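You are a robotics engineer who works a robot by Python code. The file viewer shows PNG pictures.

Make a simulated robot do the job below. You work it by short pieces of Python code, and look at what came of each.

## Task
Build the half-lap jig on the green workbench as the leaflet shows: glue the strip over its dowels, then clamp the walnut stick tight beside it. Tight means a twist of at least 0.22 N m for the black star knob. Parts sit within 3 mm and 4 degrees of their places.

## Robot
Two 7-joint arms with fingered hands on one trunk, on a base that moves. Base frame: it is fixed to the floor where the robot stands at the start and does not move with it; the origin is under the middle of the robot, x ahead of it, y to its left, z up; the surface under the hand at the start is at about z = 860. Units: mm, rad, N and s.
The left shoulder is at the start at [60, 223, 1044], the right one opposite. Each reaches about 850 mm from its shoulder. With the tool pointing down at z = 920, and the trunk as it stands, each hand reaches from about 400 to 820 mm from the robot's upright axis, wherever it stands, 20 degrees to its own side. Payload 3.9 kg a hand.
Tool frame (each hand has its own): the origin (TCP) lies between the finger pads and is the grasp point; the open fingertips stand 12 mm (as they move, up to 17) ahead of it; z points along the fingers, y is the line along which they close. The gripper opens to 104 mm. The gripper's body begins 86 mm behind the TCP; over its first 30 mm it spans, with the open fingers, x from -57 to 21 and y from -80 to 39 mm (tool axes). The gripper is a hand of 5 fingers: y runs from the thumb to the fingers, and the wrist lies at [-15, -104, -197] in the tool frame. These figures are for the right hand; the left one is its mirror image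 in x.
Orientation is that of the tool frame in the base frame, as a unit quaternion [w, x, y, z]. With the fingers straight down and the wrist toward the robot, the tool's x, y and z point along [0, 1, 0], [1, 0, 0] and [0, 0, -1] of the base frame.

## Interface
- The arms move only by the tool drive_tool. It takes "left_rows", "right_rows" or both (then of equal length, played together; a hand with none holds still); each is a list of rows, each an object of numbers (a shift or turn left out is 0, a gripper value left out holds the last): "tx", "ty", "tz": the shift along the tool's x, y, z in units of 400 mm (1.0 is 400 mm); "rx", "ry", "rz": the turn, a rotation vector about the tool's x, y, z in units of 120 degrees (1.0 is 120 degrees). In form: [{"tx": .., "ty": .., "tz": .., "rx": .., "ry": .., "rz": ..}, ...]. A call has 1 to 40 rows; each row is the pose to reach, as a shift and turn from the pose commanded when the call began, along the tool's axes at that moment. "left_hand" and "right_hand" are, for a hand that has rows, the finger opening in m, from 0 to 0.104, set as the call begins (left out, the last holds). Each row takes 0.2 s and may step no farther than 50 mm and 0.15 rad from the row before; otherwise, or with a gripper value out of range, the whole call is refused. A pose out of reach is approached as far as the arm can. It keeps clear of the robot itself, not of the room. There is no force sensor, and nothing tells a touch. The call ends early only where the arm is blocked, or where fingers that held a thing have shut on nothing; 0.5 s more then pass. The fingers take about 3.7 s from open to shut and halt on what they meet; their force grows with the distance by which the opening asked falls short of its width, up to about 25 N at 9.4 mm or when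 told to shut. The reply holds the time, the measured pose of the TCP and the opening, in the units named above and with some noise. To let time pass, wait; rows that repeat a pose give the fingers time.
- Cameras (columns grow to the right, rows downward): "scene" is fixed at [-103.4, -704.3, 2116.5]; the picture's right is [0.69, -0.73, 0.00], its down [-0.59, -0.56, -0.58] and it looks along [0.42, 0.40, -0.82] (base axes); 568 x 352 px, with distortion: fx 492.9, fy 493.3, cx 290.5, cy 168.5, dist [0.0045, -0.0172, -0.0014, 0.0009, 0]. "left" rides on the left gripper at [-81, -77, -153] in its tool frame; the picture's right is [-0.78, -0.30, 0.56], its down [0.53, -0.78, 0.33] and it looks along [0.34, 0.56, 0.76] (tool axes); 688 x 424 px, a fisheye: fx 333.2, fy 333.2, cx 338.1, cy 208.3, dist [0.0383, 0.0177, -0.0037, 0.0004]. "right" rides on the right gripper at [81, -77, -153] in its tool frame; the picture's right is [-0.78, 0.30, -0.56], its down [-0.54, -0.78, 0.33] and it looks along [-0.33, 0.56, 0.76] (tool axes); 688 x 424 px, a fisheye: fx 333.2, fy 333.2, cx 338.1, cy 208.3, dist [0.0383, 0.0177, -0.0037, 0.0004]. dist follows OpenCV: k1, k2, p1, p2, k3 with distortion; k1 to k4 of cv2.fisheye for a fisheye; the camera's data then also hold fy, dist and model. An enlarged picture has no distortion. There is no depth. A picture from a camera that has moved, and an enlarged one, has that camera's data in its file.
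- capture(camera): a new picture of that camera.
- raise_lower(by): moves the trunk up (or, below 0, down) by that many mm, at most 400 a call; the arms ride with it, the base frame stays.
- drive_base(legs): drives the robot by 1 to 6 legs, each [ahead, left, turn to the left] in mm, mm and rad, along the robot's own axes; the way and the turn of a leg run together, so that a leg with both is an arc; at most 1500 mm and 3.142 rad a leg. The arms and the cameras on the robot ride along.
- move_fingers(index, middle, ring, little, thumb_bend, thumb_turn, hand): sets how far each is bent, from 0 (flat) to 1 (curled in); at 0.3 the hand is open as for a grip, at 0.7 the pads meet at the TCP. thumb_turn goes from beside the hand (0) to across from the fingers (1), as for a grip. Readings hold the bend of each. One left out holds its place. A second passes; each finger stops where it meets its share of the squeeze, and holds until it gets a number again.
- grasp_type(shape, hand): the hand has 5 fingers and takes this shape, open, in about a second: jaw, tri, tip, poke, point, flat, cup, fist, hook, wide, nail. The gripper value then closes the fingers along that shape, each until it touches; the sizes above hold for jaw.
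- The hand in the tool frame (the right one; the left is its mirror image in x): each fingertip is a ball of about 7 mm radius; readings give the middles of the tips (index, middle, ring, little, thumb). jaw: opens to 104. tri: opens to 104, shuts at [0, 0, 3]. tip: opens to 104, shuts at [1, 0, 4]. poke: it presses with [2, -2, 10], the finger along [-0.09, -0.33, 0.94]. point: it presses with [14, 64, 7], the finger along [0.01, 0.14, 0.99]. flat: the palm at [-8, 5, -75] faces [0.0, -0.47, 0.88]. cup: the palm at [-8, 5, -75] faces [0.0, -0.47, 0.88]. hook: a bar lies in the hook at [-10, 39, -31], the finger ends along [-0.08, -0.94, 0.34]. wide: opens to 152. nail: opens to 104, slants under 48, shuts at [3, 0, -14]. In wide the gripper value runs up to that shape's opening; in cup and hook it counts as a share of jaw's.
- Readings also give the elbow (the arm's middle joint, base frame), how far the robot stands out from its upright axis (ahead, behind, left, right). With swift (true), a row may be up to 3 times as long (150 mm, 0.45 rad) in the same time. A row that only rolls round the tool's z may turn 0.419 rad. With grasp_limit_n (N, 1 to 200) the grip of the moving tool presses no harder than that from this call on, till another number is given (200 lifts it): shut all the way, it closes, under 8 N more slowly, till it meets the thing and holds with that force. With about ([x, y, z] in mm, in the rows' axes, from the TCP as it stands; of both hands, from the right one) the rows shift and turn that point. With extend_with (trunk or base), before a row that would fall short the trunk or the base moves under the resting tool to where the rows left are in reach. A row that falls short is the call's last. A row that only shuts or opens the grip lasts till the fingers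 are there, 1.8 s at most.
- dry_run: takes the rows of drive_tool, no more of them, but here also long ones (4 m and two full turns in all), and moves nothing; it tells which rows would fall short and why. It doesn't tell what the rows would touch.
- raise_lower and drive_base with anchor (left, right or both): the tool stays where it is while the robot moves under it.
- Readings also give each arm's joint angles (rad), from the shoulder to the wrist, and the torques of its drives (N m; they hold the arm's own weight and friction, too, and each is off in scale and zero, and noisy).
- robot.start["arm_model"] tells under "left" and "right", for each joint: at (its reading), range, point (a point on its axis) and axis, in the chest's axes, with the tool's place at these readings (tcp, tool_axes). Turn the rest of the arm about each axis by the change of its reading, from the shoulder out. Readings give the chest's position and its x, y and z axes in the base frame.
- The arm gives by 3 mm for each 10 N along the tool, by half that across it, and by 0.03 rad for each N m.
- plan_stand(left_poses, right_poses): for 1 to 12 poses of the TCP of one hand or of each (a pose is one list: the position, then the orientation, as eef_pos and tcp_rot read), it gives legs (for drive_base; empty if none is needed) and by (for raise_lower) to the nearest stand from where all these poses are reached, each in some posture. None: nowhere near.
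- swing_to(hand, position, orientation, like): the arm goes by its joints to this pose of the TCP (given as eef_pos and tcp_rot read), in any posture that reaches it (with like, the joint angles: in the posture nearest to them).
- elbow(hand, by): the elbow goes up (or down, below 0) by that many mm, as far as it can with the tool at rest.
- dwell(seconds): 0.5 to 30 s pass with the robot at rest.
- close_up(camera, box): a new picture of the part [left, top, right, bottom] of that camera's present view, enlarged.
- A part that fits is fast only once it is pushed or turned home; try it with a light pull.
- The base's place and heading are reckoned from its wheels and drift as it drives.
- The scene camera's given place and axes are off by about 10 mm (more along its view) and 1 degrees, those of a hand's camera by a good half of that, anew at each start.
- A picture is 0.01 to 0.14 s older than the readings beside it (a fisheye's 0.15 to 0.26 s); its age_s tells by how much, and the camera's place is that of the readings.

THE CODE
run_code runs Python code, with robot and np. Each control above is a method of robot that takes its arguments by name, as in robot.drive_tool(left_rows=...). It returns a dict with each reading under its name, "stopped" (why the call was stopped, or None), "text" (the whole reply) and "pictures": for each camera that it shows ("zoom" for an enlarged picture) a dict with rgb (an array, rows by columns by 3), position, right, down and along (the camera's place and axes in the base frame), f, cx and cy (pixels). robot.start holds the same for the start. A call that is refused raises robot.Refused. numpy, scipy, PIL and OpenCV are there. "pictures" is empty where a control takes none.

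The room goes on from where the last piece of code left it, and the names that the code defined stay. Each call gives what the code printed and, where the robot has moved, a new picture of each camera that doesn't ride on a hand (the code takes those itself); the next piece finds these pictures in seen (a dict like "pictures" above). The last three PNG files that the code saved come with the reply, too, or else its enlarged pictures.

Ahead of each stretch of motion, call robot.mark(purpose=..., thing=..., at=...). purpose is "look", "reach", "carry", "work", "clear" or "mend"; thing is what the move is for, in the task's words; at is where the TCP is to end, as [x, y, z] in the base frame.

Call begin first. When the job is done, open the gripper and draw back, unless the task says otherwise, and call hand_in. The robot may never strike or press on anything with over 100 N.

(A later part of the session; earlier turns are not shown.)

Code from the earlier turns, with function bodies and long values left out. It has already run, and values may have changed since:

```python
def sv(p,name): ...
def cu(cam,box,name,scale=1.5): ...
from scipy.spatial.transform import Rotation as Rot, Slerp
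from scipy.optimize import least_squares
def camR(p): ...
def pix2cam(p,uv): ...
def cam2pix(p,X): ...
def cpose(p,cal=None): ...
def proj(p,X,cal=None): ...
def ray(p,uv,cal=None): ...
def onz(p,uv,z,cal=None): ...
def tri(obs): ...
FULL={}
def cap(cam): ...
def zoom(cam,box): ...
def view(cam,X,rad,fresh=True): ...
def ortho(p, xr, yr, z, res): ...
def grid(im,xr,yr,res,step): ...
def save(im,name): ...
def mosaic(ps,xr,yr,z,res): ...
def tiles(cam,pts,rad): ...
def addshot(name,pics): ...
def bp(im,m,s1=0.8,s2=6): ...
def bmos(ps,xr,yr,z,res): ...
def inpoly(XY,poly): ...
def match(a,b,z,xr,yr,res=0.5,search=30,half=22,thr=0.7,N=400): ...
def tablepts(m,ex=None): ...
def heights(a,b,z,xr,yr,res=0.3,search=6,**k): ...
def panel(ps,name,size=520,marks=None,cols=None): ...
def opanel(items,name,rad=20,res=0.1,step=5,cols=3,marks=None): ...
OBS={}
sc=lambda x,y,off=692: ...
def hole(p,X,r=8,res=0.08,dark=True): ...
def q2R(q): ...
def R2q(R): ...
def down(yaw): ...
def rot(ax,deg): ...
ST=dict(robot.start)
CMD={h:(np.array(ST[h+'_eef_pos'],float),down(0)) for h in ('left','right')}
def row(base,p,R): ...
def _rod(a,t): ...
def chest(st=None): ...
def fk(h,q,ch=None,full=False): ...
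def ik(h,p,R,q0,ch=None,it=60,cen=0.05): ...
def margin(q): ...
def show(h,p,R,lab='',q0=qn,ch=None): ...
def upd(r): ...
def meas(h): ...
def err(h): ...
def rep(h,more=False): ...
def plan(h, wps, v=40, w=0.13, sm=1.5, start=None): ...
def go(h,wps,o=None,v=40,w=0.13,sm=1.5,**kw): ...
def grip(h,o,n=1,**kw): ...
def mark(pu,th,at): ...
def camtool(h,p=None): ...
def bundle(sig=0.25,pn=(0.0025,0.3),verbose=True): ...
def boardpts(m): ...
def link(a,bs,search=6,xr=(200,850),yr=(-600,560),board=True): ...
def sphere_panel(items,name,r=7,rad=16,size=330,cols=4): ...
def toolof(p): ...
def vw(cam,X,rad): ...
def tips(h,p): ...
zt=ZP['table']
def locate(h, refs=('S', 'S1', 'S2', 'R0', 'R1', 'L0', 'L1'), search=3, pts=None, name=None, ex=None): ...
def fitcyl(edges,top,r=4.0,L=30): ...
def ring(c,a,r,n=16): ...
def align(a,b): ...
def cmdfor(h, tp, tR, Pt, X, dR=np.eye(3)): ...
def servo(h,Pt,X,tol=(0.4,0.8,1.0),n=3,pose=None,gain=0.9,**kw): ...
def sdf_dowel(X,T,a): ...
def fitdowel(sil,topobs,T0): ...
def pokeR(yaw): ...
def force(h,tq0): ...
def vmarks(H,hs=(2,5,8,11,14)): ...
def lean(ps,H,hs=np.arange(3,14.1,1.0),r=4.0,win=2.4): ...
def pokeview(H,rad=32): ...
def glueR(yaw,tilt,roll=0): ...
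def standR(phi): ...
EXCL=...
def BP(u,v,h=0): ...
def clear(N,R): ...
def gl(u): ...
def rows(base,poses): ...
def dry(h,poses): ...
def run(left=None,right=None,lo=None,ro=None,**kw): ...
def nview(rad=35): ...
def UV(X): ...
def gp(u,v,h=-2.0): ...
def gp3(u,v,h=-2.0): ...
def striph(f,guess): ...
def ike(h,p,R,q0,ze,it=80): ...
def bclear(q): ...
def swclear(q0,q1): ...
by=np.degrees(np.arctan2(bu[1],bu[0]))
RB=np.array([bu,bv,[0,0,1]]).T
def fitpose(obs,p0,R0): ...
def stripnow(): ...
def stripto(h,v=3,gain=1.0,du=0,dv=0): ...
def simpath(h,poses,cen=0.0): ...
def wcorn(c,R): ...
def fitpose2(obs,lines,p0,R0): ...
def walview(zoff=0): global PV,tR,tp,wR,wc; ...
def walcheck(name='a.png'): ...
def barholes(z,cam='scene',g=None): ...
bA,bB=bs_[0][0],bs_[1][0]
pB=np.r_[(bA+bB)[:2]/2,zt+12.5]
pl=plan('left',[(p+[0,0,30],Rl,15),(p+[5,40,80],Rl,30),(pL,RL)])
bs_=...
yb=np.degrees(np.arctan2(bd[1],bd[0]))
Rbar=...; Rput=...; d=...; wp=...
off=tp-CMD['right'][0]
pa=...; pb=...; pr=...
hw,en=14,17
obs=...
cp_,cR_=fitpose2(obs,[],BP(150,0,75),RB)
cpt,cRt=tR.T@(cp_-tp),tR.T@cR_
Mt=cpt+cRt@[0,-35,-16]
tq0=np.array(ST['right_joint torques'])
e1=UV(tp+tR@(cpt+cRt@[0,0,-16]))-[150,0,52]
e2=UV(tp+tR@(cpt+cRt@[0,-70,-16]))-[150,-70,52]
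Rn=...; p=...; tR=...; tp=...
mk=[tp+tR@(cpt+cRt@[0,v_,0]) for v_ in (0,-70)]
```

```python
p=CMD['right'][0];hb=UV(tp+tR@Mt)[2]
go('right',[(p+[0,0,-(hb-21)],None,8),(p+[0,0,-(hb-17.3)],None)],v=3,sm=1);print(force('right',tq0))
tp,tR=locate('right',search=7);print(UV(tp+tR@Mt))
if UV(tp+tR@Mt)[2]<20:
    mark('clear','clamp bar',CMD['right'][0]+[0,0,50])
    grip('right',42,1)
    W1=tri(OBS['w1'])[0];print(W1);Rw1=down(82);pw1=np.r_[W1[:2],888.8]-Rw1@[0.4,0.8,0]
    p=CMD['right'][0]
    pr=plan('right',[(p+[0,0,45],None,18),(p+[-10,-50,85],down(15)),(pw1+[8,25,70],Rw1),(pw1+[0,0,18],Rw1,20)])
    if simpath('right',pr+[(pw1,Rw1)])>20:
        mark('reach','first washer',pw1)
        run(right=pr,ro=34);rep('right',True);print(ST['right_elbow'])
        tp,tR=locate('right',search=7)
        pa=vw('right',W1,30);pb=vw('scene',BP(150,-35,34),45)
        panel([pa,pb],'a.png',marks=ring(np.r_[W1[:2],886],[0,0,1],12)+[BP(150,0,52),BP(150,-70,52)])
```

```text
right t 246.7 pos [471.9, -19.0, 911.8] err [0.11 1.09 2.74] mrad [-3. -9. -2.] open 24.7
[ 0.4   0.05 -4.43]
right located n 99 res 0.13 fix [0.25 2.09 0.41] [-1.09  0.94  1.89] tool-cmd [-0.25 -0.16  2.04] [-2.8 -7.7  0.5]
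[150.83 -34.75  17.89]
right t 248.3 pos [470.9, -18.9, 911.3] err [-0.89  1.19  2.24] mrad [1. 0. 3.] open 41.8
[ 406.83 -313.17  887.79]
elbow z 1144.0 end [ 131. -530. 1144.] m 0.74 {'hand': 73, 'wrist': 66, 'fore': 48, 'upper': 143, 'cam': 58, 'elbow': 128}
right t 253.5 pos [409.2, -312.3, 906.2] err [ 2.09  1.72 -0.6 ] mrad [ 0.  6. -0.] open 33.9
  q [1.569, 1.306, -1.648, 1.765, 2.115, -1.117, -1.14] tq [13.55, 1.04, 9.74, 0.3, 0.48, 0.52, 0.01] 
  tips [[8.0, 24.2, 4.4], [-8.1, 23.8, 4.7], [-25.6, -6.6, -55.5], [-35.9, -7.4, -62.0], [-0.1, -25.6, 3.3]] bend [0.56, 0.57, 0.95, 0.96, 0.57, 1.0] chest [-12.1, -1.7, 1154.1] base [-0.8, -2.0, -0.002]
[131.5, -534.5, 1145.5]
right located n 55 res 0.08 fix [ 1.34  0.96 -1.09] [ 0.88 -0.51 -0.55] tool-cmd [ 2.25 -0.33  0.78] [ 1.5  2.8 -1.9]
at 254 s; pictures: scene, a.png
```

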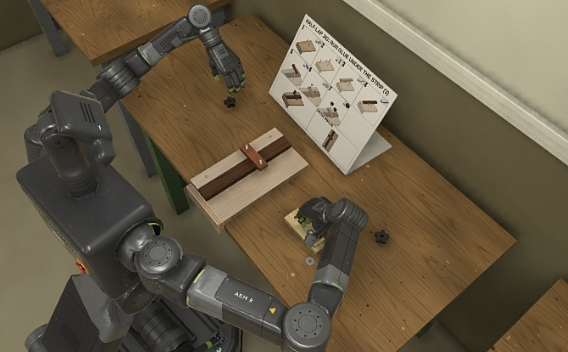

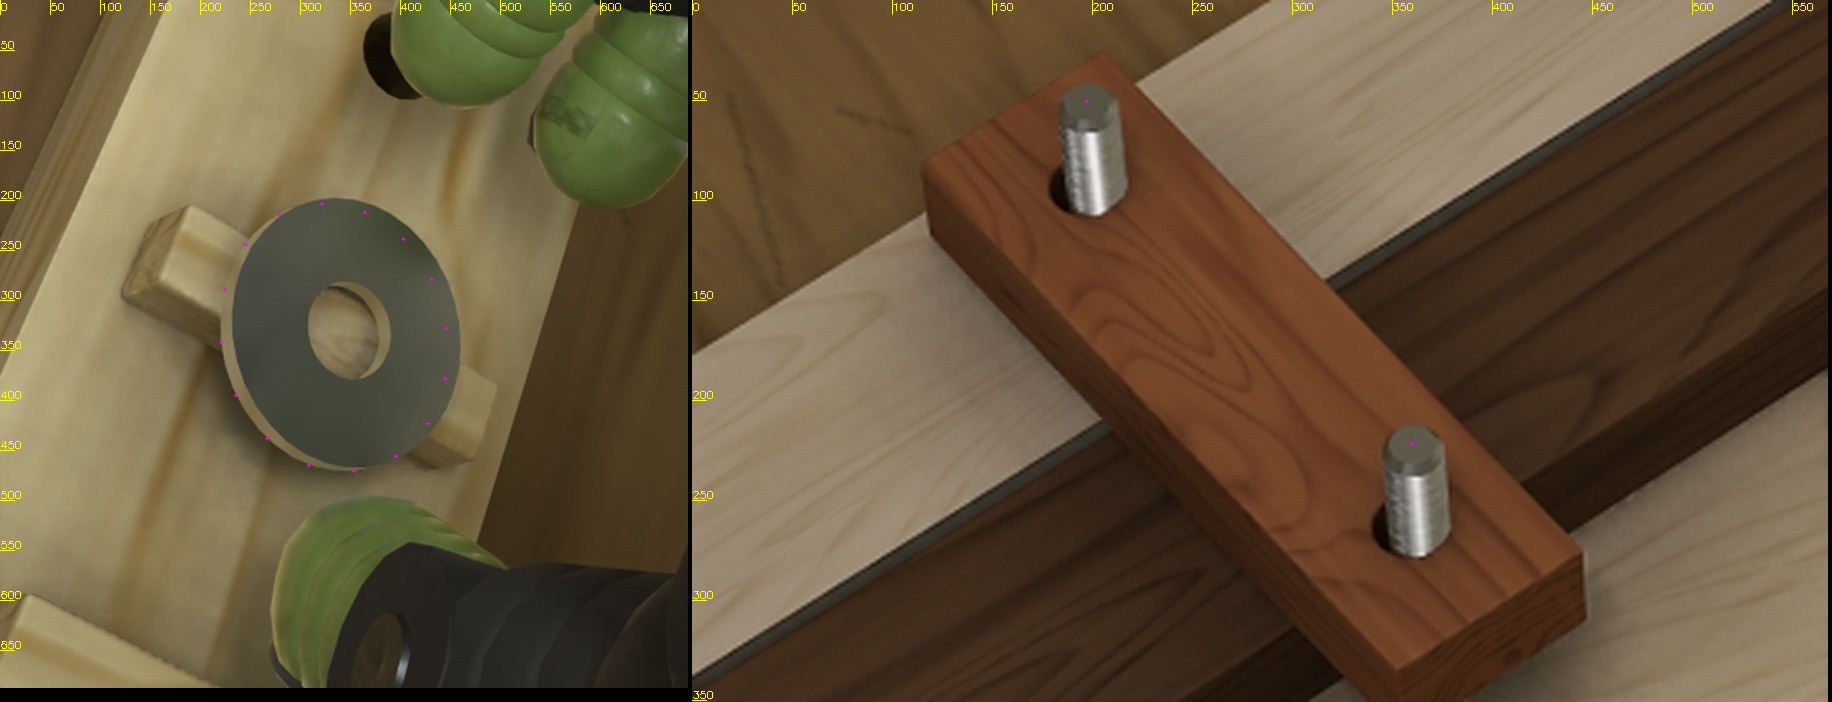

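```python
W1=onz(pa,(349,330),887.8);print(W1)
p,Rn=cmdfor('right',tp,tR,[0.3,0,3.6],W1-[0,0,1]);p[:2]=0.75*p[:2]+0.25*CMD['right'][0][:2]
go('right',[(p,Rn)],v=6,sm=1,o=29.5)
tp,tR,ok=servo('right',np.array([0.3,0,3.6]),W1-[0,0,1],tol=(1.6,2.0,1.1),n=2)
grip('right',0,1,grasp_limit_n=5);rep('right',True)
tp,tR=locate('right',search=7);print(tR.T@(W1-tp))
pa=vw('right',W1,30)
if 14<ST['right_opening']<24:
    p=CMD['right'][0];go('right',[(p+[0,0,20],None)],v=8,sm=1)
cap('right');pb=vw('right',W1+[0,0,20],30)
panel([pa,pb],'a.png')
```

```text
[ 406.94 -313.01  887.8 ]
right t 254.8 pos [406.2, -311.9, 890.3] err [0.67 1.15 0.68] mrad [ 2.  4. -2.] open 29.4
right located n 42 res 0.07 fix [ 0.35 -0.3  -1.6 ] [1.29 0.12 0.31] tool-cmd [0.64 0.12 1.15] [ 1.2  4.2 -2.4]
servo err [-1.1   0.03  0.36]
right t 256.5 pos [406.3, -311.9, 890.6] err [0.77 1.15 0.98] mrad [ 2.  4. -2.] open 17.5
right t 256.5 pos [406.3, -311.9, 890.6] err [0.77 1.15 0.98] mrad [ 2.  4. -2.] open 17.5
  q [1.532, 1.306, -1.656, 1.768, 2.107, -1.08, -1.159] tq [13.05, 0.97, 9.18, 0.06, 0.58, 0.39, -0.01] 
  tips [[9.1, 9.6, 3.4], [-8.5, 16.1, 3.0], [-24.9, -6.8, -59.1], [-35.1, -8.2, -64.9], [0.5, -16.8, 2.0]] bend [0.69, 0.63, 0.97, 0.98, 0.62, 1.0] chest [-12.2, -1.8, 1154.1] base [-0.8, -2.0, -0.002]
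right located n 40 res 0.07 fix [ 0.71 -0.38 -1.21] [1.14 0.28 0.3 ] tool-cmd [0.69 0.31 1.4 ] [ 1.8  3.6 -2.2]
[-0.77 -0.17  3.21]
right t 257.8 pos [405.0, -312.6, 909.8] err [-0.53  0.45  0.18] mrad [ 2.  4. -2.] open 16.6
at 258 s; pictures: scene, a.png
```

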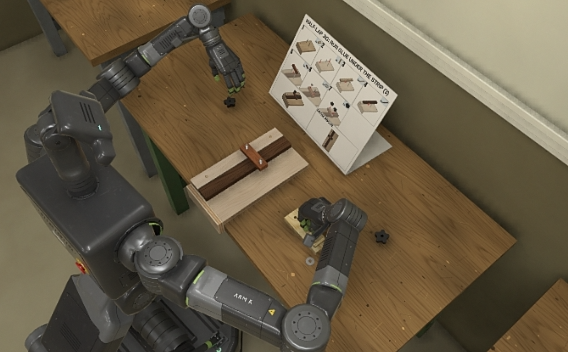

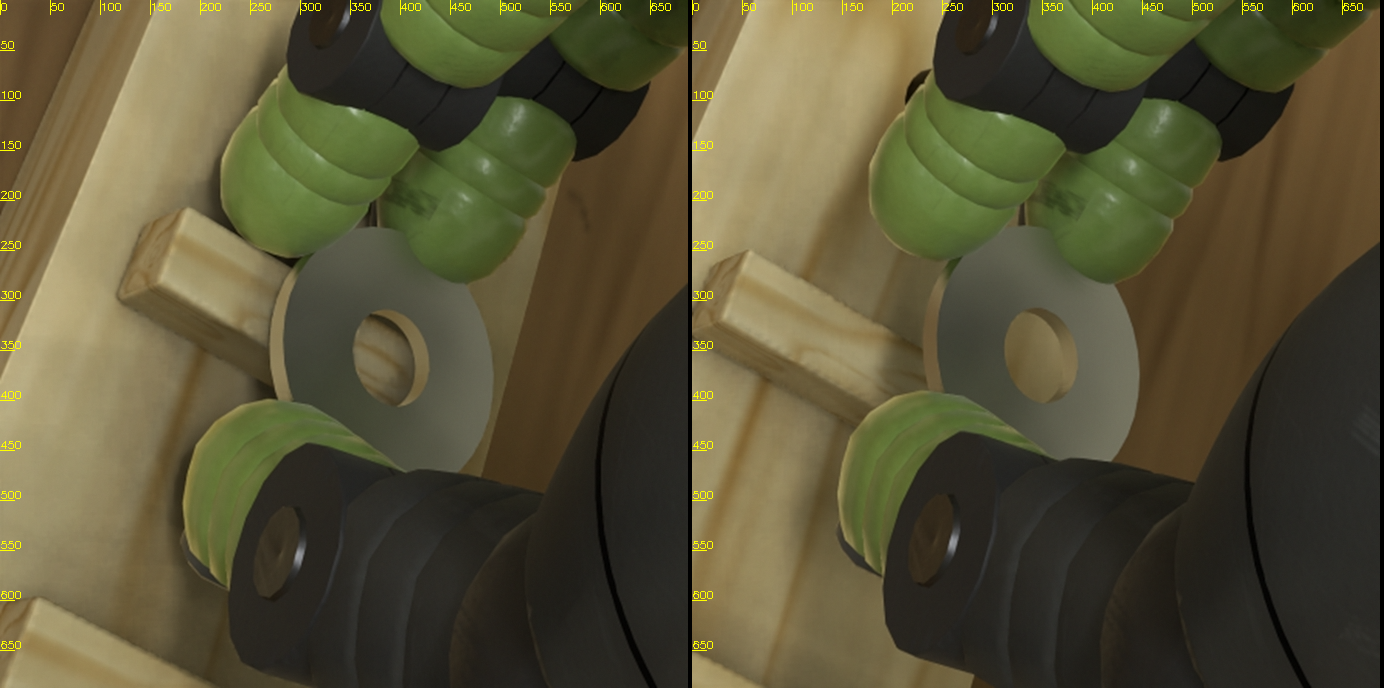

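```python
WTt=np.array([-5,0,4.]);Rq=down(15);p=CMD['right'][0]
ph=BP(150,0,62)-Rq@WTt
pr=plan('right',[(p+[5,20,50],None,25),(ph+[-8,-50,30],Rq),(ph,Rq,15)])
if simpath('right',pr)>20:
    mark('carry','first washer',BP(150,0,45))
    run(right=pr);rep('right',True)
    tp,tR=locate('right',search=7);locate('left',search=7);Xc=tp+tR@WTt
    pa,pb=vw('right',Xc,22),vw('left',Xc,20)
    panel([pa,pb],'a.png',marks=[Xc,BP(150,0,52)])
```

```text
elbow z 1146.0 end [ 338. -320. 1183.] m 0.63 {'hand': 76, 'wrist': 81, 'fore': 69, 'upper': 135, 'cam': 78, 'elbow': 119}
right t 262.3 pos [474.4, 19.0, 944.6] err [0.14 0.39 0.54] mrad [6. 1. 2.] open 15.3
  q [1.721, 0.37, -1.712, 1.887, 0.981, -1.269, 1.389] tq [19.83, 0.42, 9.39, -0.38, -0.8, 0.29, -0.06] 
  tips [[8.9, 8.3, 3.2], [-8.4, 16.2, 4.0], [-25.3, -5.8, -61.4], [-36.1, -7.3, -66.9], [0.0, -16.6, 3.6]] bend [0.69, 0.63, 0.99, 1.0, 0.63, 1.0] chest [-11.4, -0.5, 1154.7] base [-0.8, -2.0, -0.002]
right located n 252 res 0.10 fix [ 0.92 -1.01  0.66] [-0.3   1.04 -0.11] tool-cmd [ 0.68  0.57 -0.2 ] [ 3.  -0.   2.3]
left located n 253 res 0.11 fix [1.02 1.09 0.06] [-0.33  0.98  0.41] tool-cmd [-3.26  1.55 -0.73] [ 0.5 -1.9 -4. ]
at 262 s; pictures: scene, a.png
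```

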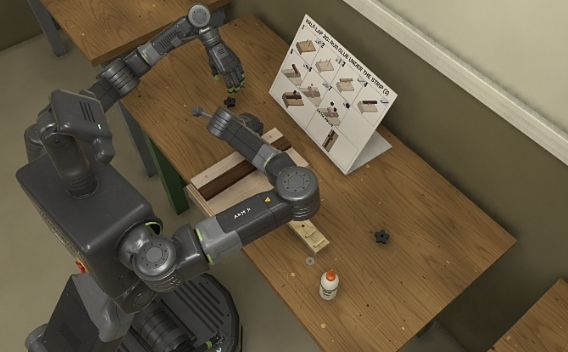

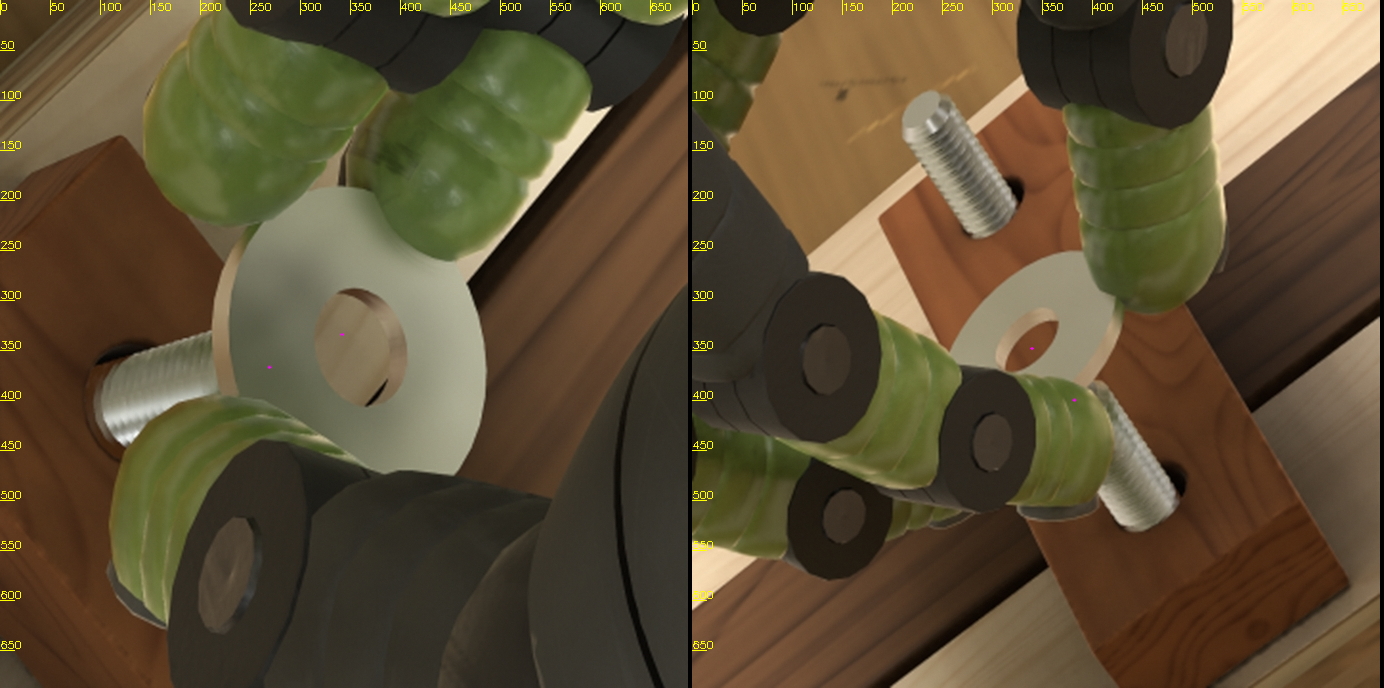

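```python
def fitdisc(rim,cen,r=12):
    C,res=tri(cen)
    def f(x):
        n=np.array([x[3],x[4],1]);n/=np.linalg.norm(n);out=list((x[:3]-C)*2)
        for p,uvs in rim:
            o,D=ray(p,uvs);X=o+D*(((x[:3]-o)@n)/(D@n))[:,None];out+=list(np.linalg.norm(X-x[:3],axis=1)-r)
        return out
    s=least_squares(f,np.r_[C,0,0]);n=np.array([s.x[3],s.x[4],1]);n/=np.linalg.norm(n);print('centre',UV(s.x[:3]),res,'normal',np.degrees(n[:2]),'res',np.abs(s.fun).max());return s.x[:3],n
C,n=fitdisc([(pa,[(230,320),(250,240),(330,186),(470,290),(486,360),(470,452),(240,390)]),(pb,[(262,355),(300,292),(380,251),(423,300),(410,338),(385,370)])],[(pa,(360.5,346.5)),(pb,(335,340))])
Wt=tR.T@(C-2*n-tp);print(Wt);tq0=np.array(ST['right_joint torques'])
def thread_on(S,Wt,n,pose):
    tp,tR=pose
    p,Rn=cmdfor('right',tp,tR,Wt,S+[0,0,2],align(n,[0,0,1]))
    go('right',[(p,Rn)],v=4,w=0.06,sm=1)
    tp,tR=locate('right',search=7)
    tp,tR,ok=servo('right',Wt,S+[0,0,1.2],tol=(0.7,0.7,1.5),pose=(tp,tR),gain=0.8)
    locate('left',search=7);Xc=tp+tR@Wt
    panel([vw('right',Xc,22),vw('left',Xc,20)],'a.png',marks=[Xc+[0,0,2],S]);return tp,tR
tp,tR=thread_on(BP(150,0,52),Wt,n,(tp,tR))
```

```text
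centre [150.8   -0.88  62.16] [0.2, 0.2] normal [ 2.08 -1.86] res 1.0949974929503572
[-6.43 -0.47  5.63]
right t 263.1 pos [473.1, 19.0, 937.7] err [-0.35 -0.69  0.05] mrad [-2.  8.  1.] open 15.3
right located n 244 res 0.11 fix [ 1.77  1.95 -0.22] [ 0.09 -0.08  1.6 ] tool-cmd [ 0.88 -1.18  1.48] [-1.5  4.   2.8]
right located n 141 res 0.11 fix [ 0.51 -0.46  0.35] [0.83 0.86 1.7 ] tool-cmd [ 0.32 -1.18  0.76] [-3.1  4.9  2.5]
servo err [ 0.2   0.61 -0.21]
left located n 276 res 0.10 fix [0.92 1.2  0.07] [-0.31  0.86  0.48] tool-cmd [-3.23  1.5  -0.64] [ 0.4 -1.9 -4.1]
at 264 s; pictures: scene, a.png
```

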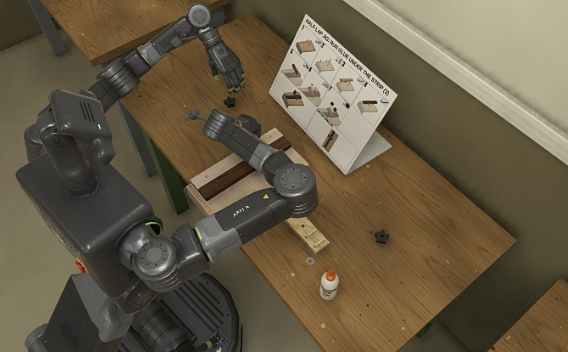

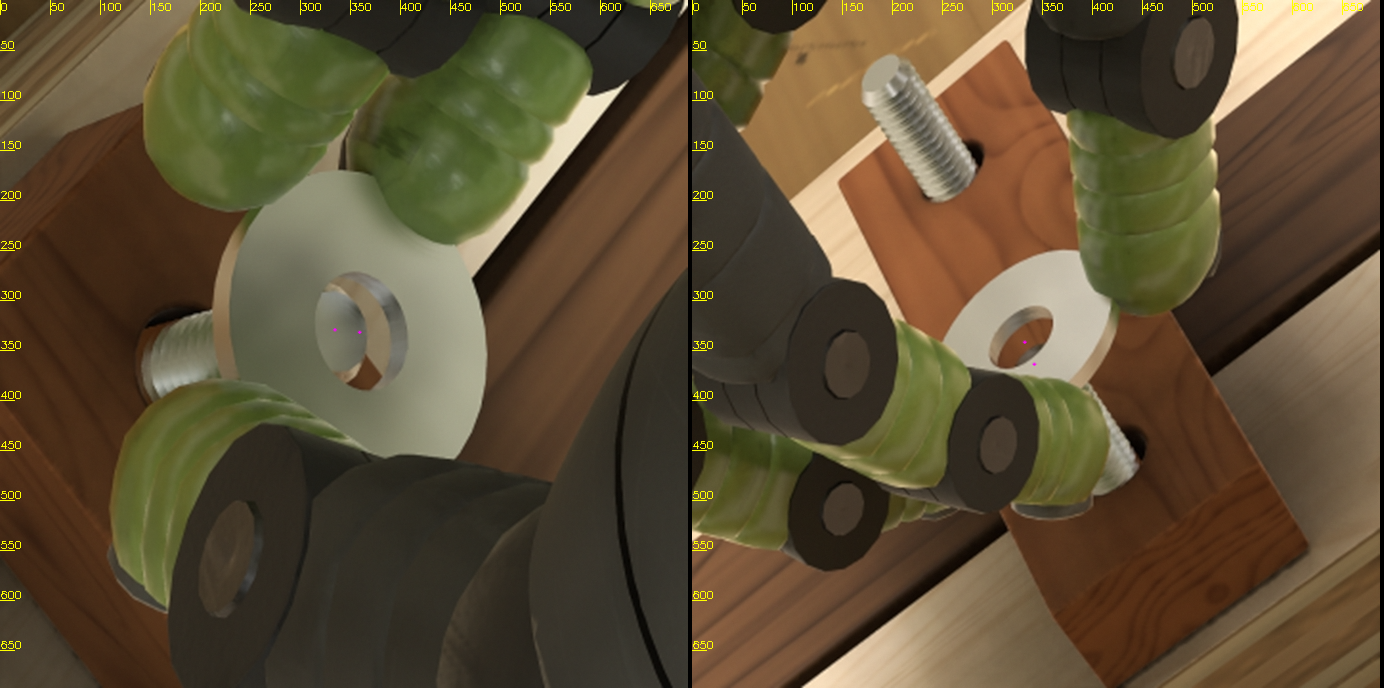

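```python
p=CMD['right'][0]+tR@[0.1,0.4,0]
go('right',[(p+[0,0,-2],None),(p+[0,0,-11],None)],v=2.5,sm=1);print(force('right',tq0))
tp,tR=locate('right',search=7);locate('left',search=7);Xc=tp+tR@Wt;print(UV(Xc))
panel([vw('right',Xc,22),vw('left',Xc,20)],'a.png',marks=[Xc+[0,0,2],BP(150,0,52)])
pw2=vw('scene',[345,-350,862],25);opanel([(pw2,[345,-350,zt+2])],'b.png',rad=30,res=0.15,step=10)
```

```text
right t 265.2 pos [474.4, 20.7, 924.6] err [ 0.74 -0.61 -0.05] mrad [-3.  6.  2.] open 15.2
[ 0.63 -0.09 -0.53]
right located n 228 res 0.10 fix [-1.12  1.16 -0.37] [-0.94 -0.    0.08] tool-cmd [-0.06 -0.69  1.01] [-3.2  4.   3. ]
left located n 286 res 0.11 fix [0.85 1.17 0.06] [-0.31  0.85  0.46] tool-cmd [-3.24  1.5  -0.67] [ 0.3 -1.9 -4.1]
[149.42   0.25  42.24]
at 265 s; pictures: scene, a.png, b.png
```

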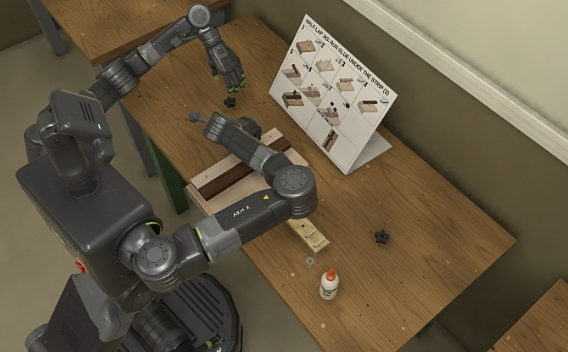

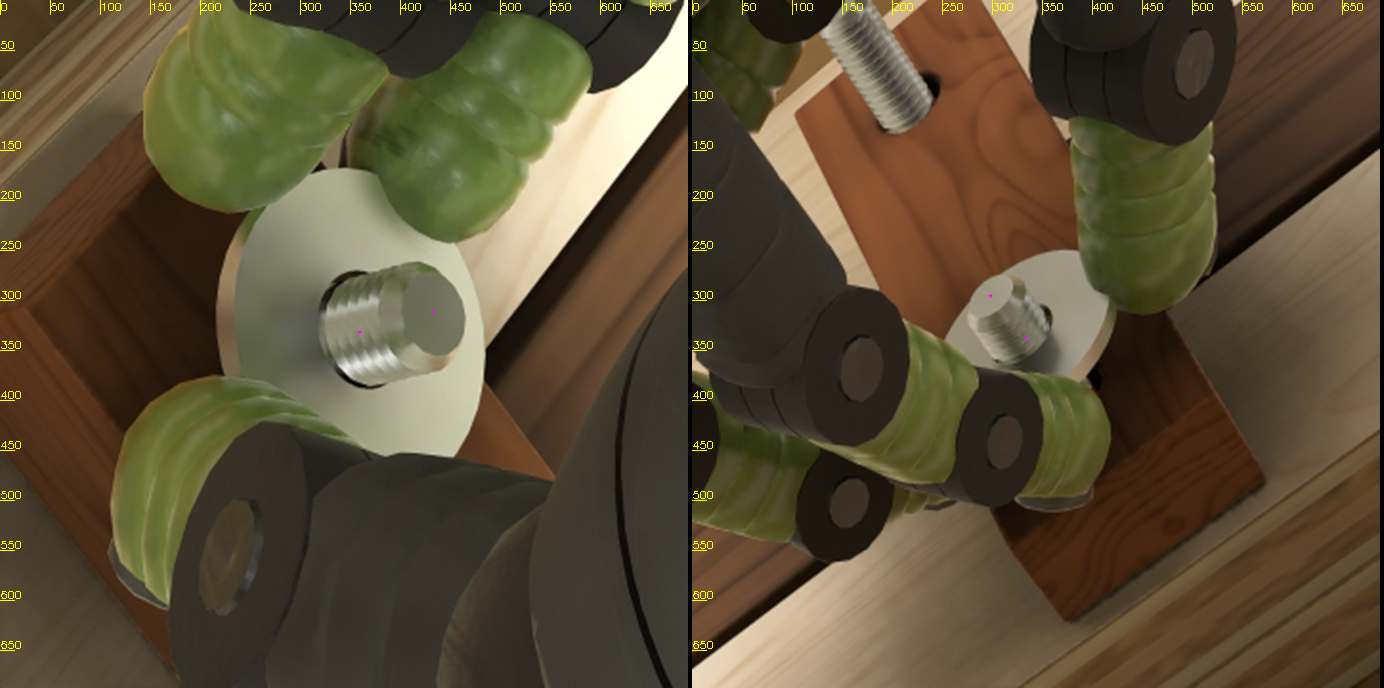

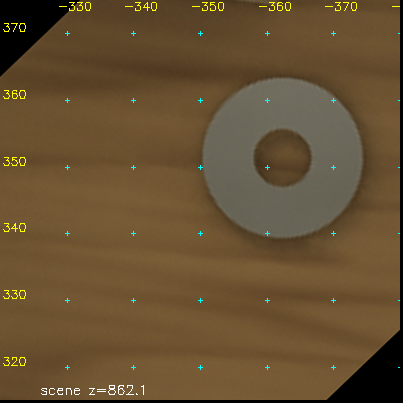

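```python
p=CMD['right'][0]
mark('clear','first washer',p+[0,0,50])
run(right=[(p+[0,0,-1.5],CMD['right'][1])]*2,ro=36,grasp_limit_n=200);rep('right')
go('right',[(p+[0,0,25],None,14),(p+[-10,-40,60],down(0))])
upd(robot.grasp_type(shape='nail',hand='right'));rep('right',True)
W2=np.array([351.3,-362.3,zt+2]);Rw2=down(-100)
wp=[(np.array([420,-200,1040]),down(-60)),(W2+[10,45,150],Rw2),(W2+[0,8,50],Rw2,25),(W2+[0,0,22],Rw2,15)]
pr=plan('right',wp);print(dry('right',wp+[(W2+[0,0,-8],Rw2)]));simpath('right',pr+[(W2+[0,0,-8],Rw2)])
locate('left',search=7);panel([vw('left',BP(150,0,40),25)],'a.png')
```

```text
right t 266.1 pos [473.1, 21.6, 922.6] err [-0.56  0.29 -0.55] mrad [-1.  6.  2.] open 23.3
right t 268.0 pos [463.9, -18.4, 984.4] err [ 0.24  0.29 -0.25] mrad [ 1. -4. -1.] open 34.8
right t 268.9 pos [463.9, -18.1, 984.3] err [ 0.24  0.59 -0.35] mrad [ 1. -4.  0.] open 98.0
  q [1.801, 0.41, -1.66, 1.969, 1.058, -1.491, 1.599] tq [19.49, -0.05, 8.91, -1.04, -0.83, 0.03, -0.02] 
  tips [[0.9, 58.1, 3.4], [-8.2, -3.9, -43.8], [-25.5, -7.1, -55.2], [-36.1, -7.6, -62.0], [0.6, -57.7, 2.4]] bend [0.31, 0.91, 0.95, 0.96, 0.34, 0.98] chest [-10.1, 0.4, 1153.9] base [-0.8, -2.0, -0.002]
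every row is in reach
elbow z 1186.0 end [ 215. -490. 1186.] m 0.13 {'hand': 10, 'wrist': 77, 'fore': 95, 'upper': 155, 'cam': 160, 'elbow': 134}
left located n 255 res 0.10 fix [1.02 1.05 0.  ] [-0.26  0.9   0.46] tool-cmd [-3.28  1.36 -0.67] [ 0.6 -2.1 -4.2]
at 269 s; pictures: scene, a.png
```

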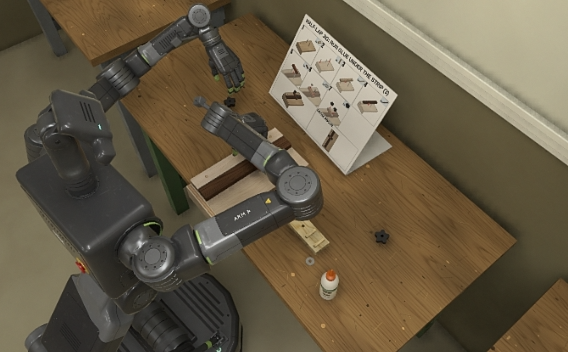

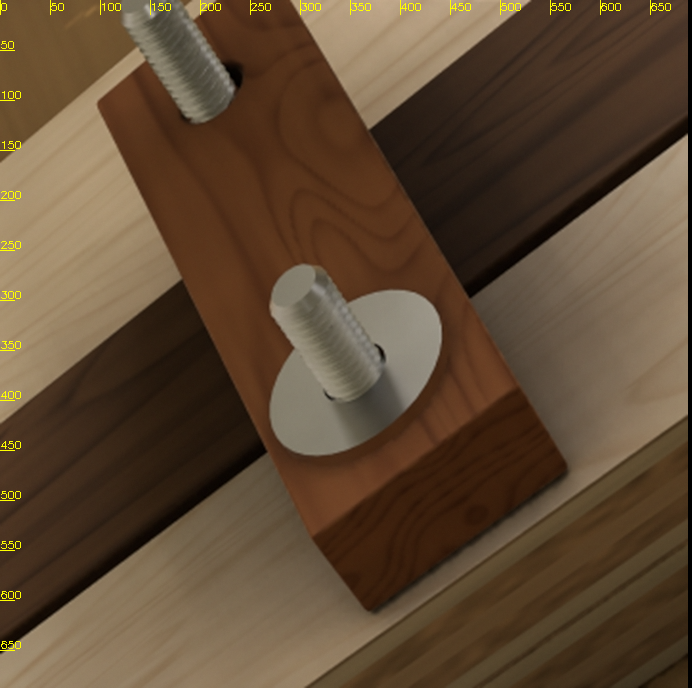

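```python
mark('reach','second washer',W2)
run(right=pr,ro=34);rep('right',True);print(ST['right_elbow'])
tp,tR=locate('right',refs=('S','S3','R0','R1'),search=7);TR=tips('right',FULL['right'])
pa=vw('right',W2+[0,0,10],32);pb=vw('scene',W2+[-10,-30,40],70)
panel([pa,pb],'a.png',marks=ring(W2,[0,0,1],12)+[TR[0],TR[4]])
```

```text
right t 274.0 pos [351.8, -365.0, 884.7] err [ 0.5  -2.7   0.64] mrad [-2.  2.  4.] open 33.5
  q [1.998, 1.004, -2.272, 2.147, 1.339, -1.763, 2.847] tq [14.75, -3.0, 6.76, -0.07, -0.25, -0.82, -0.04] 
  tips [[2.3, 24.1, -14.3], [-8.8, -3.6, -46.3], [-25.5, -7.1, -55.2], [-37.3, -8.3, -61.5], [2.0, -24.6, -15.5]] bend [0.68, 0.93, 0.95, 0.96, 0.49, 1.0] chest [-12.1, -1.0, 1153.6] base [-0.8, -2.0, -0.002]
[206.6, -490.6, 1210.2]
right located n 116 res 0.09 fix [ 1.04 -0.49  0.54] [ 0.01  1.4  -0.21] tool-cmd [-1.05 -1.19  0.36] [-1.8  6.5  4.4]
at 274 s; pictures: scene, a.png
```

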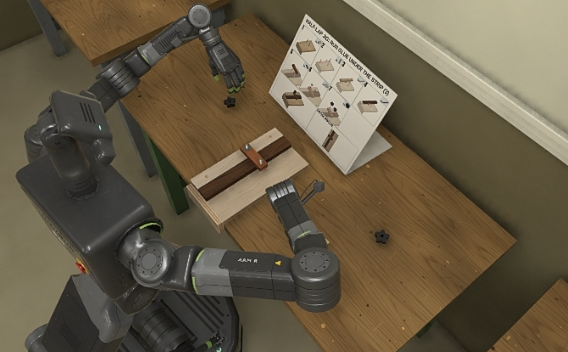

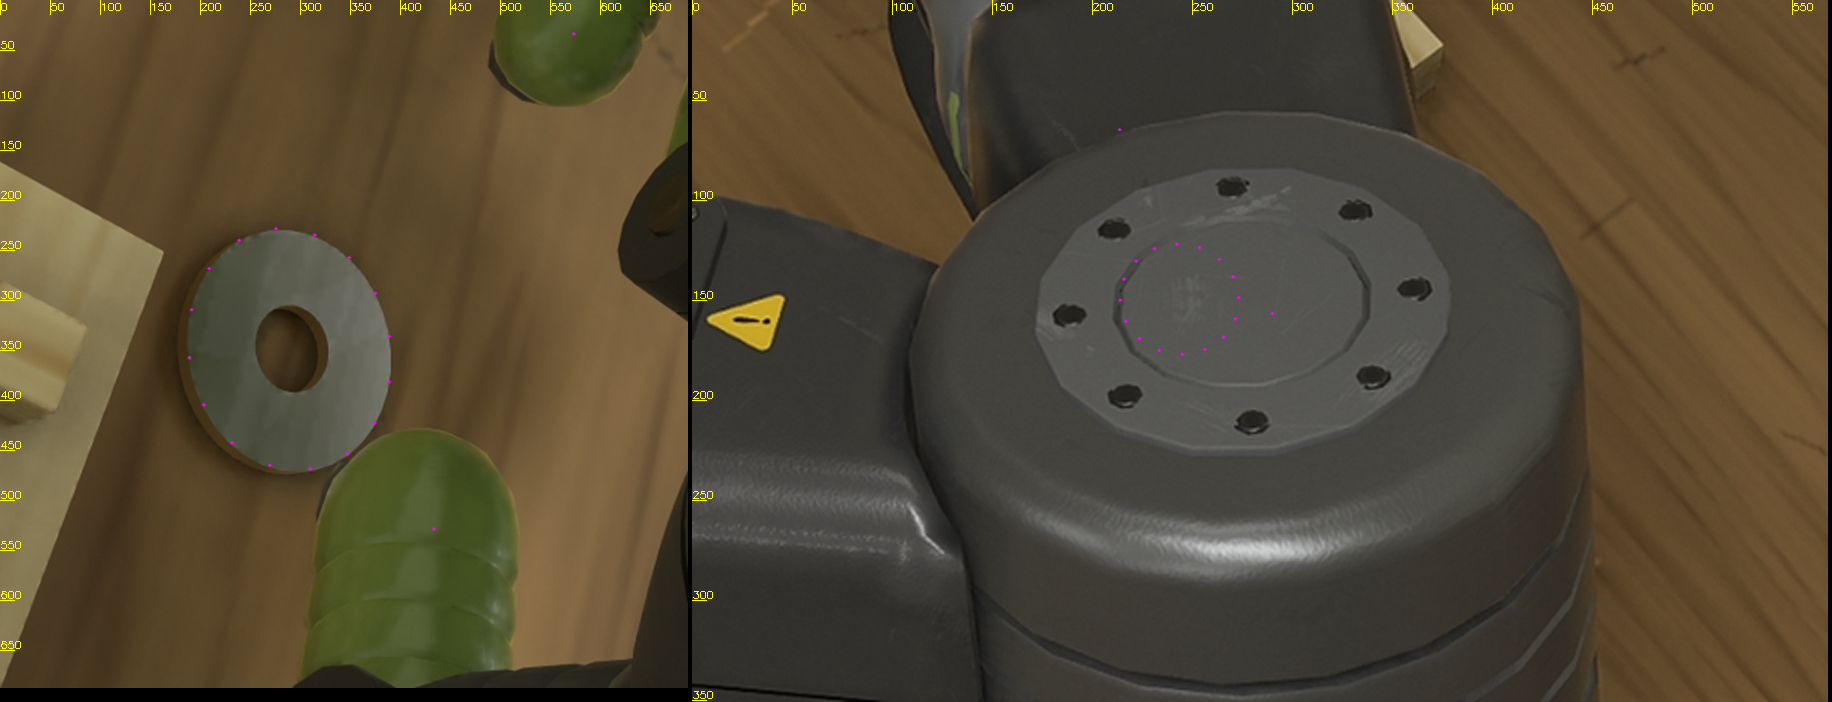

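```python
NM=np.array([2.8,-0.25,-14.9]);W2=onz(pa,(291.5,349),zt+2);print(W2)
p,Rn=cmdfor('right',tp,tR,NM,np.r_[W2[:2],zt+11]);p[:2]=0.7*p[:2]+0.3*(W2-Rw2@NM)[:2]
go('right',[(p,Rn)],v=9,sm=1)
tp,tR,ok=servo('right',NM,np.r_[W2[:2],zt+10.5],tol=(0.6,1.5,1.6),n=3)
tq0=np.array(ST['right_joint torques']);h=(tp+tR@NM)[2]-zt
go('right',[(CMD['right'][0]+[0,0,5.0-h],None)],v=3,sm=1);print(force('right',tq0));rep('right',True)
tp,tR=locate('right',refs=('S','S3','R0','R1'),search=7);TR=tips('right',FULL['right']);print(tR.T@(W2-tp)-NM,TR[[0,4],2]-zt)
panel([vw('right',W2+[0,0,3],32)],'a.png',marks=ring(W2,[0,0,1],12)+[TR[0],TR[4]])
```

```text
[ 351.35 -362.    862.06]
right t 276.0 pos [349.3, -360.8, 856.1] err [0.08 0.15 0.28] mrad [-2.  2.  6.] open 33.5
right located n 52 res 0.08 fix [-0.95  0.03 -0.29] [ 0.79  1.   -0.19] tool-cmd [-1.09 -0.65  0.04] [-2.2  5.2  5.3]
servo err [0.38 0.14 0.19]
right t 276.8 pos [349.7, -361.7, 852.2] err [ 0.48 -0.75  2.07] mrad [-4.  0.  4.] open 34.2
[ 1.45  1.53 -8.87]
right t 276.8 pos [349.7, -361.7, 852.2] err [ 0.48 -0.75  2.07] mrad [-4.  0.  4.] open 34.2
  q [1.88, 0.993, -2.238, 2.129, 1.272, -1.742, 2.885] tq [11.06, -2.45, 6.07, 0.24, -0.06, 0.32, -0.11] 
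  tips [[2.3, 24.1, -14.3], [-8.8, -3.6, -46.3], [-25.5, -7.1, -55.2], [-37.3, -8.3, -61.5], [2.0, -24.6, -15.5]] bend [0.69, 0.93, 0.95, 0.96, 0.49, 1.0] chest [-12.2, 0.0, 1152.3] base [-0.8, -2.0, -0.002]
right located n 80 res 0.12 fix [-2.03 -0.09 -0.61] [-1.06  1.48  1.31] tool-cmd [-1.05  0.68  3.  ] [-4.3  5.1  4.8]
[0.6  1.46 5.96] [7.48 8.43]
at 277 s; pictures: scene, a.png
```

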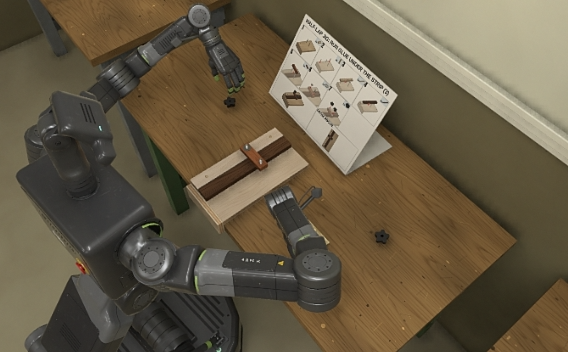

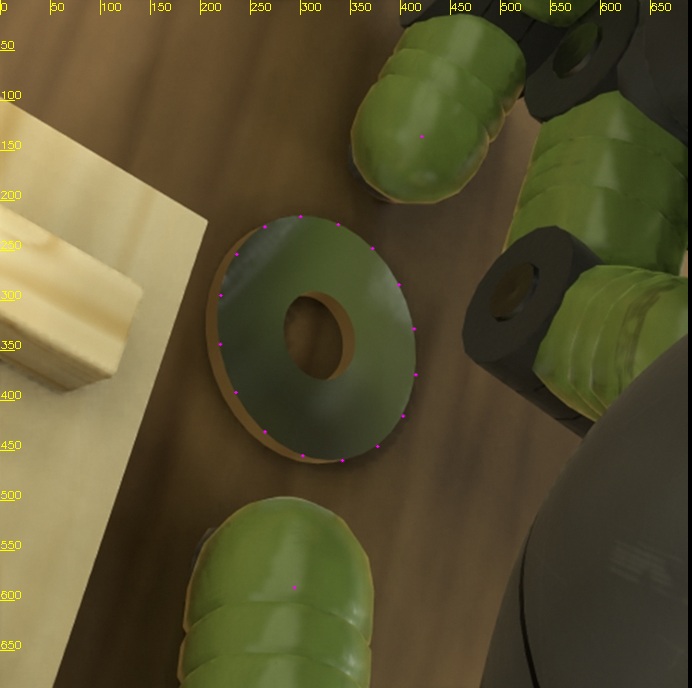

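```python
print(CMD['right'])
mark('reach','washer',CMD['right'][0])
r=grip('right',0,1,grasp_limit_n=5)
rep('right')
p=cap('right')
save(p['rgb'],'a.png') if False else None
```

```text
(array([ 349.22, -360.95,  850.13]), array([[ 0.98, -0.17,  0.  ],
       [-0.17, -0.98,  0.  ],
       [ 0.  ,  0.  , -1.  ]]))
right t 278.6 pos [349.9, -359.9, 852.3] err [0.68 1.05 2.17] mrad [0. 0. 8.] open 19.3
right t 278.6 pos [349.9, -359.9, 852.3] err [0.68 1.05 2.17] mrad [0. 0. 8.] open 19.3
at 279 s; pictures: scene
```

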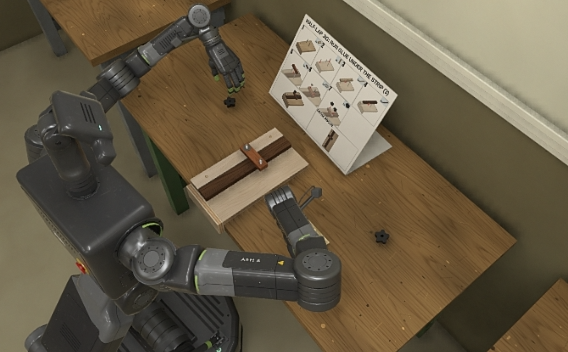

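```python
p0,R0_=CMD['right']
mark('carry','washer',BP(150,-70,60))
run(right=[(p0+[0,0,z],R0_) for z in (4,10,18,26)]);rep('right',True)
tp,tR=locate('right',refs=('S','S3','R0','R1'),search=7)
Xc=tp+tR@NM
panel([vw('right',Xc,30),FULL['right']],'a.png',marks=[Xc])
print(Wt if 'Wt' in globals() else None)
```

```text
right t 279.9 pos [348.2, -360.3, 876.0] err [-1.02  0.65 -0.13] mrad [0. 4. 6.] open 17.4
  q [1.93, 1.021, -2.208, 2.157, 1.311, -1.792, 2.859] tq [14.73, -1.85, 6.99, 0.24, -0.22, -0.94, -0.05] 
  tips [[2.5, 16.1, -14.0], [-9.0, -3.4, -57.5], [-25.0, -4.7, -64.0], [-36.8, -6.6, -69.2], [2.3, -17.0, -14.8]] bend [0.73, 0.99, 1.0, 1.0, 0.5, 1.0] chest [-10.9, -0.9, 1152.1] base [-0.8, -2.0, -0.002]
right located n 97 res 0.08 fix [ 0.31 -1.21 -0.58] [-0.64  2.96  0.32] tool-cmd [-1.52  1.08 -0.41] [-1.9  4.9  5.9]
[-6.43 -0.47  5.63]
at 280 s; pictures: scene, a.png
```

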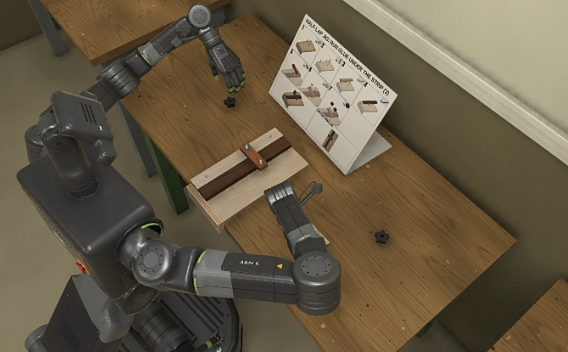

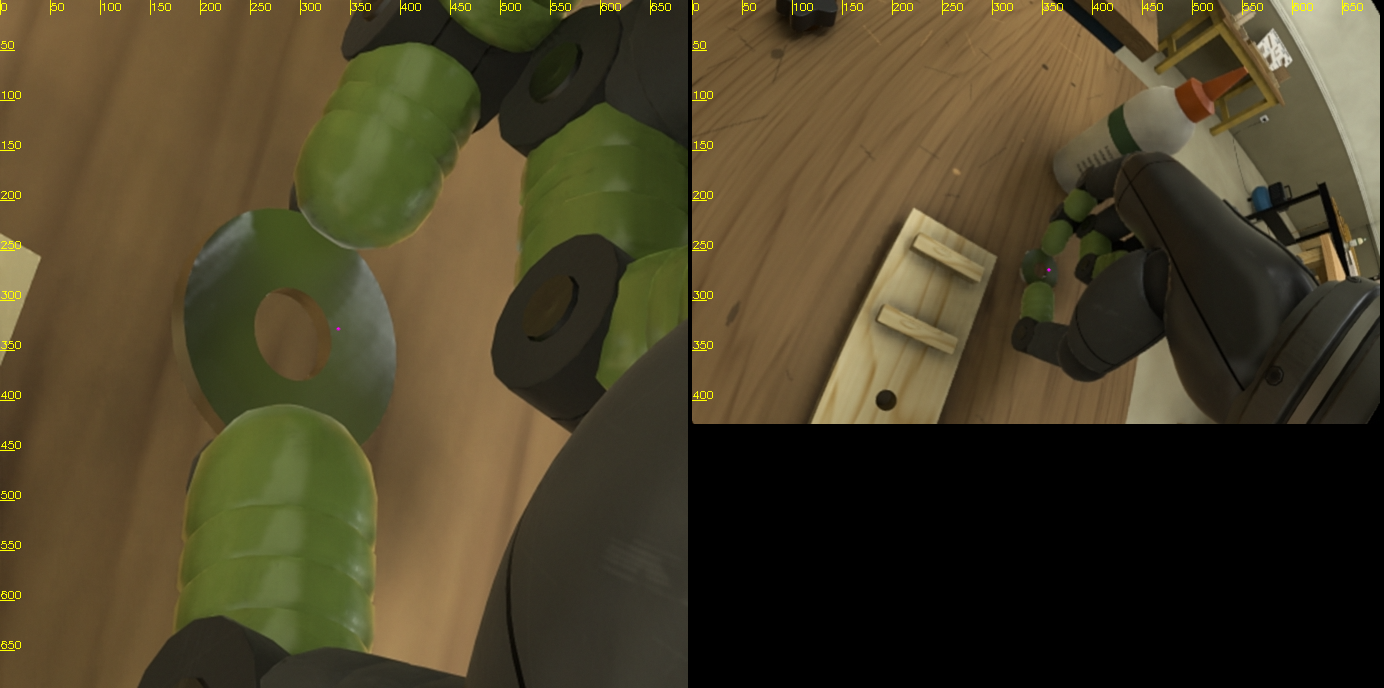

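```python
S2=BP(150,-70,52)
Wt=np.array([2.4,-0.4,-9.0])
R15=down(15)
tgt=S2+[0,0,9]-R15@Wt
p0,R0_=CMD['right']
wps=[(p0+[0,6,28],R0_,14),(p0+[10,45,115],R0_,30),(np.array([420,-200,1020.]),down(-55),35),(tgt+[0,-5,35],R15,30),(tgt,R15,10)]
pl=plan('right',wps,w=0.14)
print(len(pl),simpath('right',pl))
print([round(simpath('right',pl[:k]),1) if not isinstance(simpath('right',pl[:k]),tuple) else simpath('right',pl[:k]) for k in (1,3,6)])
dry('right',wps)
```

```text
elbow z 1195.0 end [ 307. -382. 1218.] m 0.48 {'hand': 12, 'wrist': 86, 'fore': 111, 'upper': 167, 'cam': 169, 'elbow': 144}
25 12.128137623899903
elbow z 1195.0 end [ 208. -493. 1195.] m 0.14 {'hand': 12, 'wrist': 86, 'fore': 111, 'upper': 167, 'cam': 169, 'elbow': 144}
elbow z 1195.0 end [ 208. -493. 1195.] m 0.14 {'hand': 12, 'wrist': 86, 'fore': 111, 'upper': 167, 'cam': 169, 'elbow': 144}
elbow z 1195.0 end [ 206. -492. 1207.] m 0.15 {'hand': 12, 'wrist': 86, 'fore': 111, 'upper': 167, 'cam': 169, 'elbow': 144}
elbow z 1195.0 end [ 206. -492. 1207.] m 0.15 {'hand': 12, 'wrist': 86, 'fore': 111, 'upper': 167, 'cam': 169, 'elbow': 144}
elbow z 1195.0 end [ 220. -471. 1244.] m 0.03 {'hand': 12, 'wrist': 86, 'fore': 111, 'upper': 167, 'cam': 169, 'elbow': 144}
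elbow z 1195.0 end [ 220. -471. 1244.] m 0.03 {'hand': 12, 'wrist': 86, 'fore': 111, 'upper': 167, 'cam': 169, 'elbow': 144}
[np.float64(12.1), np.float64(12.1), np.float64(12.1)]
at 280 s; pictures: scene
```

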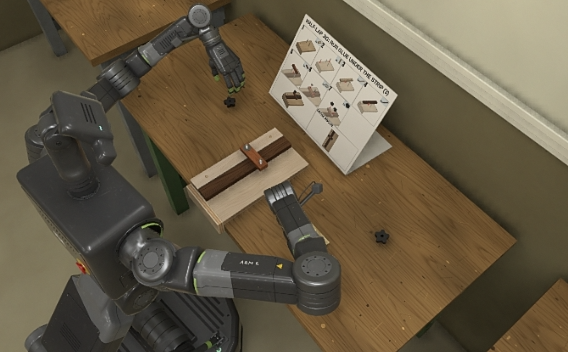

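```python
mark('carry','washer',tgt)
r=run(right=pl);rep('right',True);print(r['stopped'])
tp,tR=locate('right',search=7);locate('left',search=7)
Xc=tp+tR@Wt
pr,pl_=vw('right',Xc,22),vw('left',Xc,20)
panel([pr,pl_],'a.png',marks=[Xc,S2]);print(UV(Xc))
```

```text
right t 285.6 pos [468.0, -59.1, 929.6] err [ 0.47 -1.25 -0.46] mrad [-1. -2. -2.] open 17.8
  q [1.927, 0.546, -2.0, 2.042, 0.991, -1.047, 1.464] tq [18.32, 0.07, 8.77, -1.34, -0.73, 0.2, -0.06] 
  tips [[2.3, 14.7, -14.4], [-9.0, -3.4, -57.5], [-25.0, -4.7, -64.0], [-36.8, -6.6, -69.2], [3.2, -17.9, -13.6]] bend [0.73, 0.99, 1.0, 1.0, 0.5, 1.0] chest [-12.1, 0.2, 1153.8] base [-0.8, -2.0, -0.002]
None
right located n 158 res 0.11 fix [ 2.59 -0.59  0.8 ] [-0.67  0.56  0.47] tool-cmd [-0.77 -0.77  0.05] [-3.1 -2.9 -1. ]
left located n 262 res 0.11 fix [0.7  1.91 0.34] [-0.7   0.36 -1.12] tool-cmd [-3.29  1.17 -0.51] [ 0.7 -2.1 -4. ]
[149.31 -70.84  61.04]
at 286 s; pictures: scene, a.png
```

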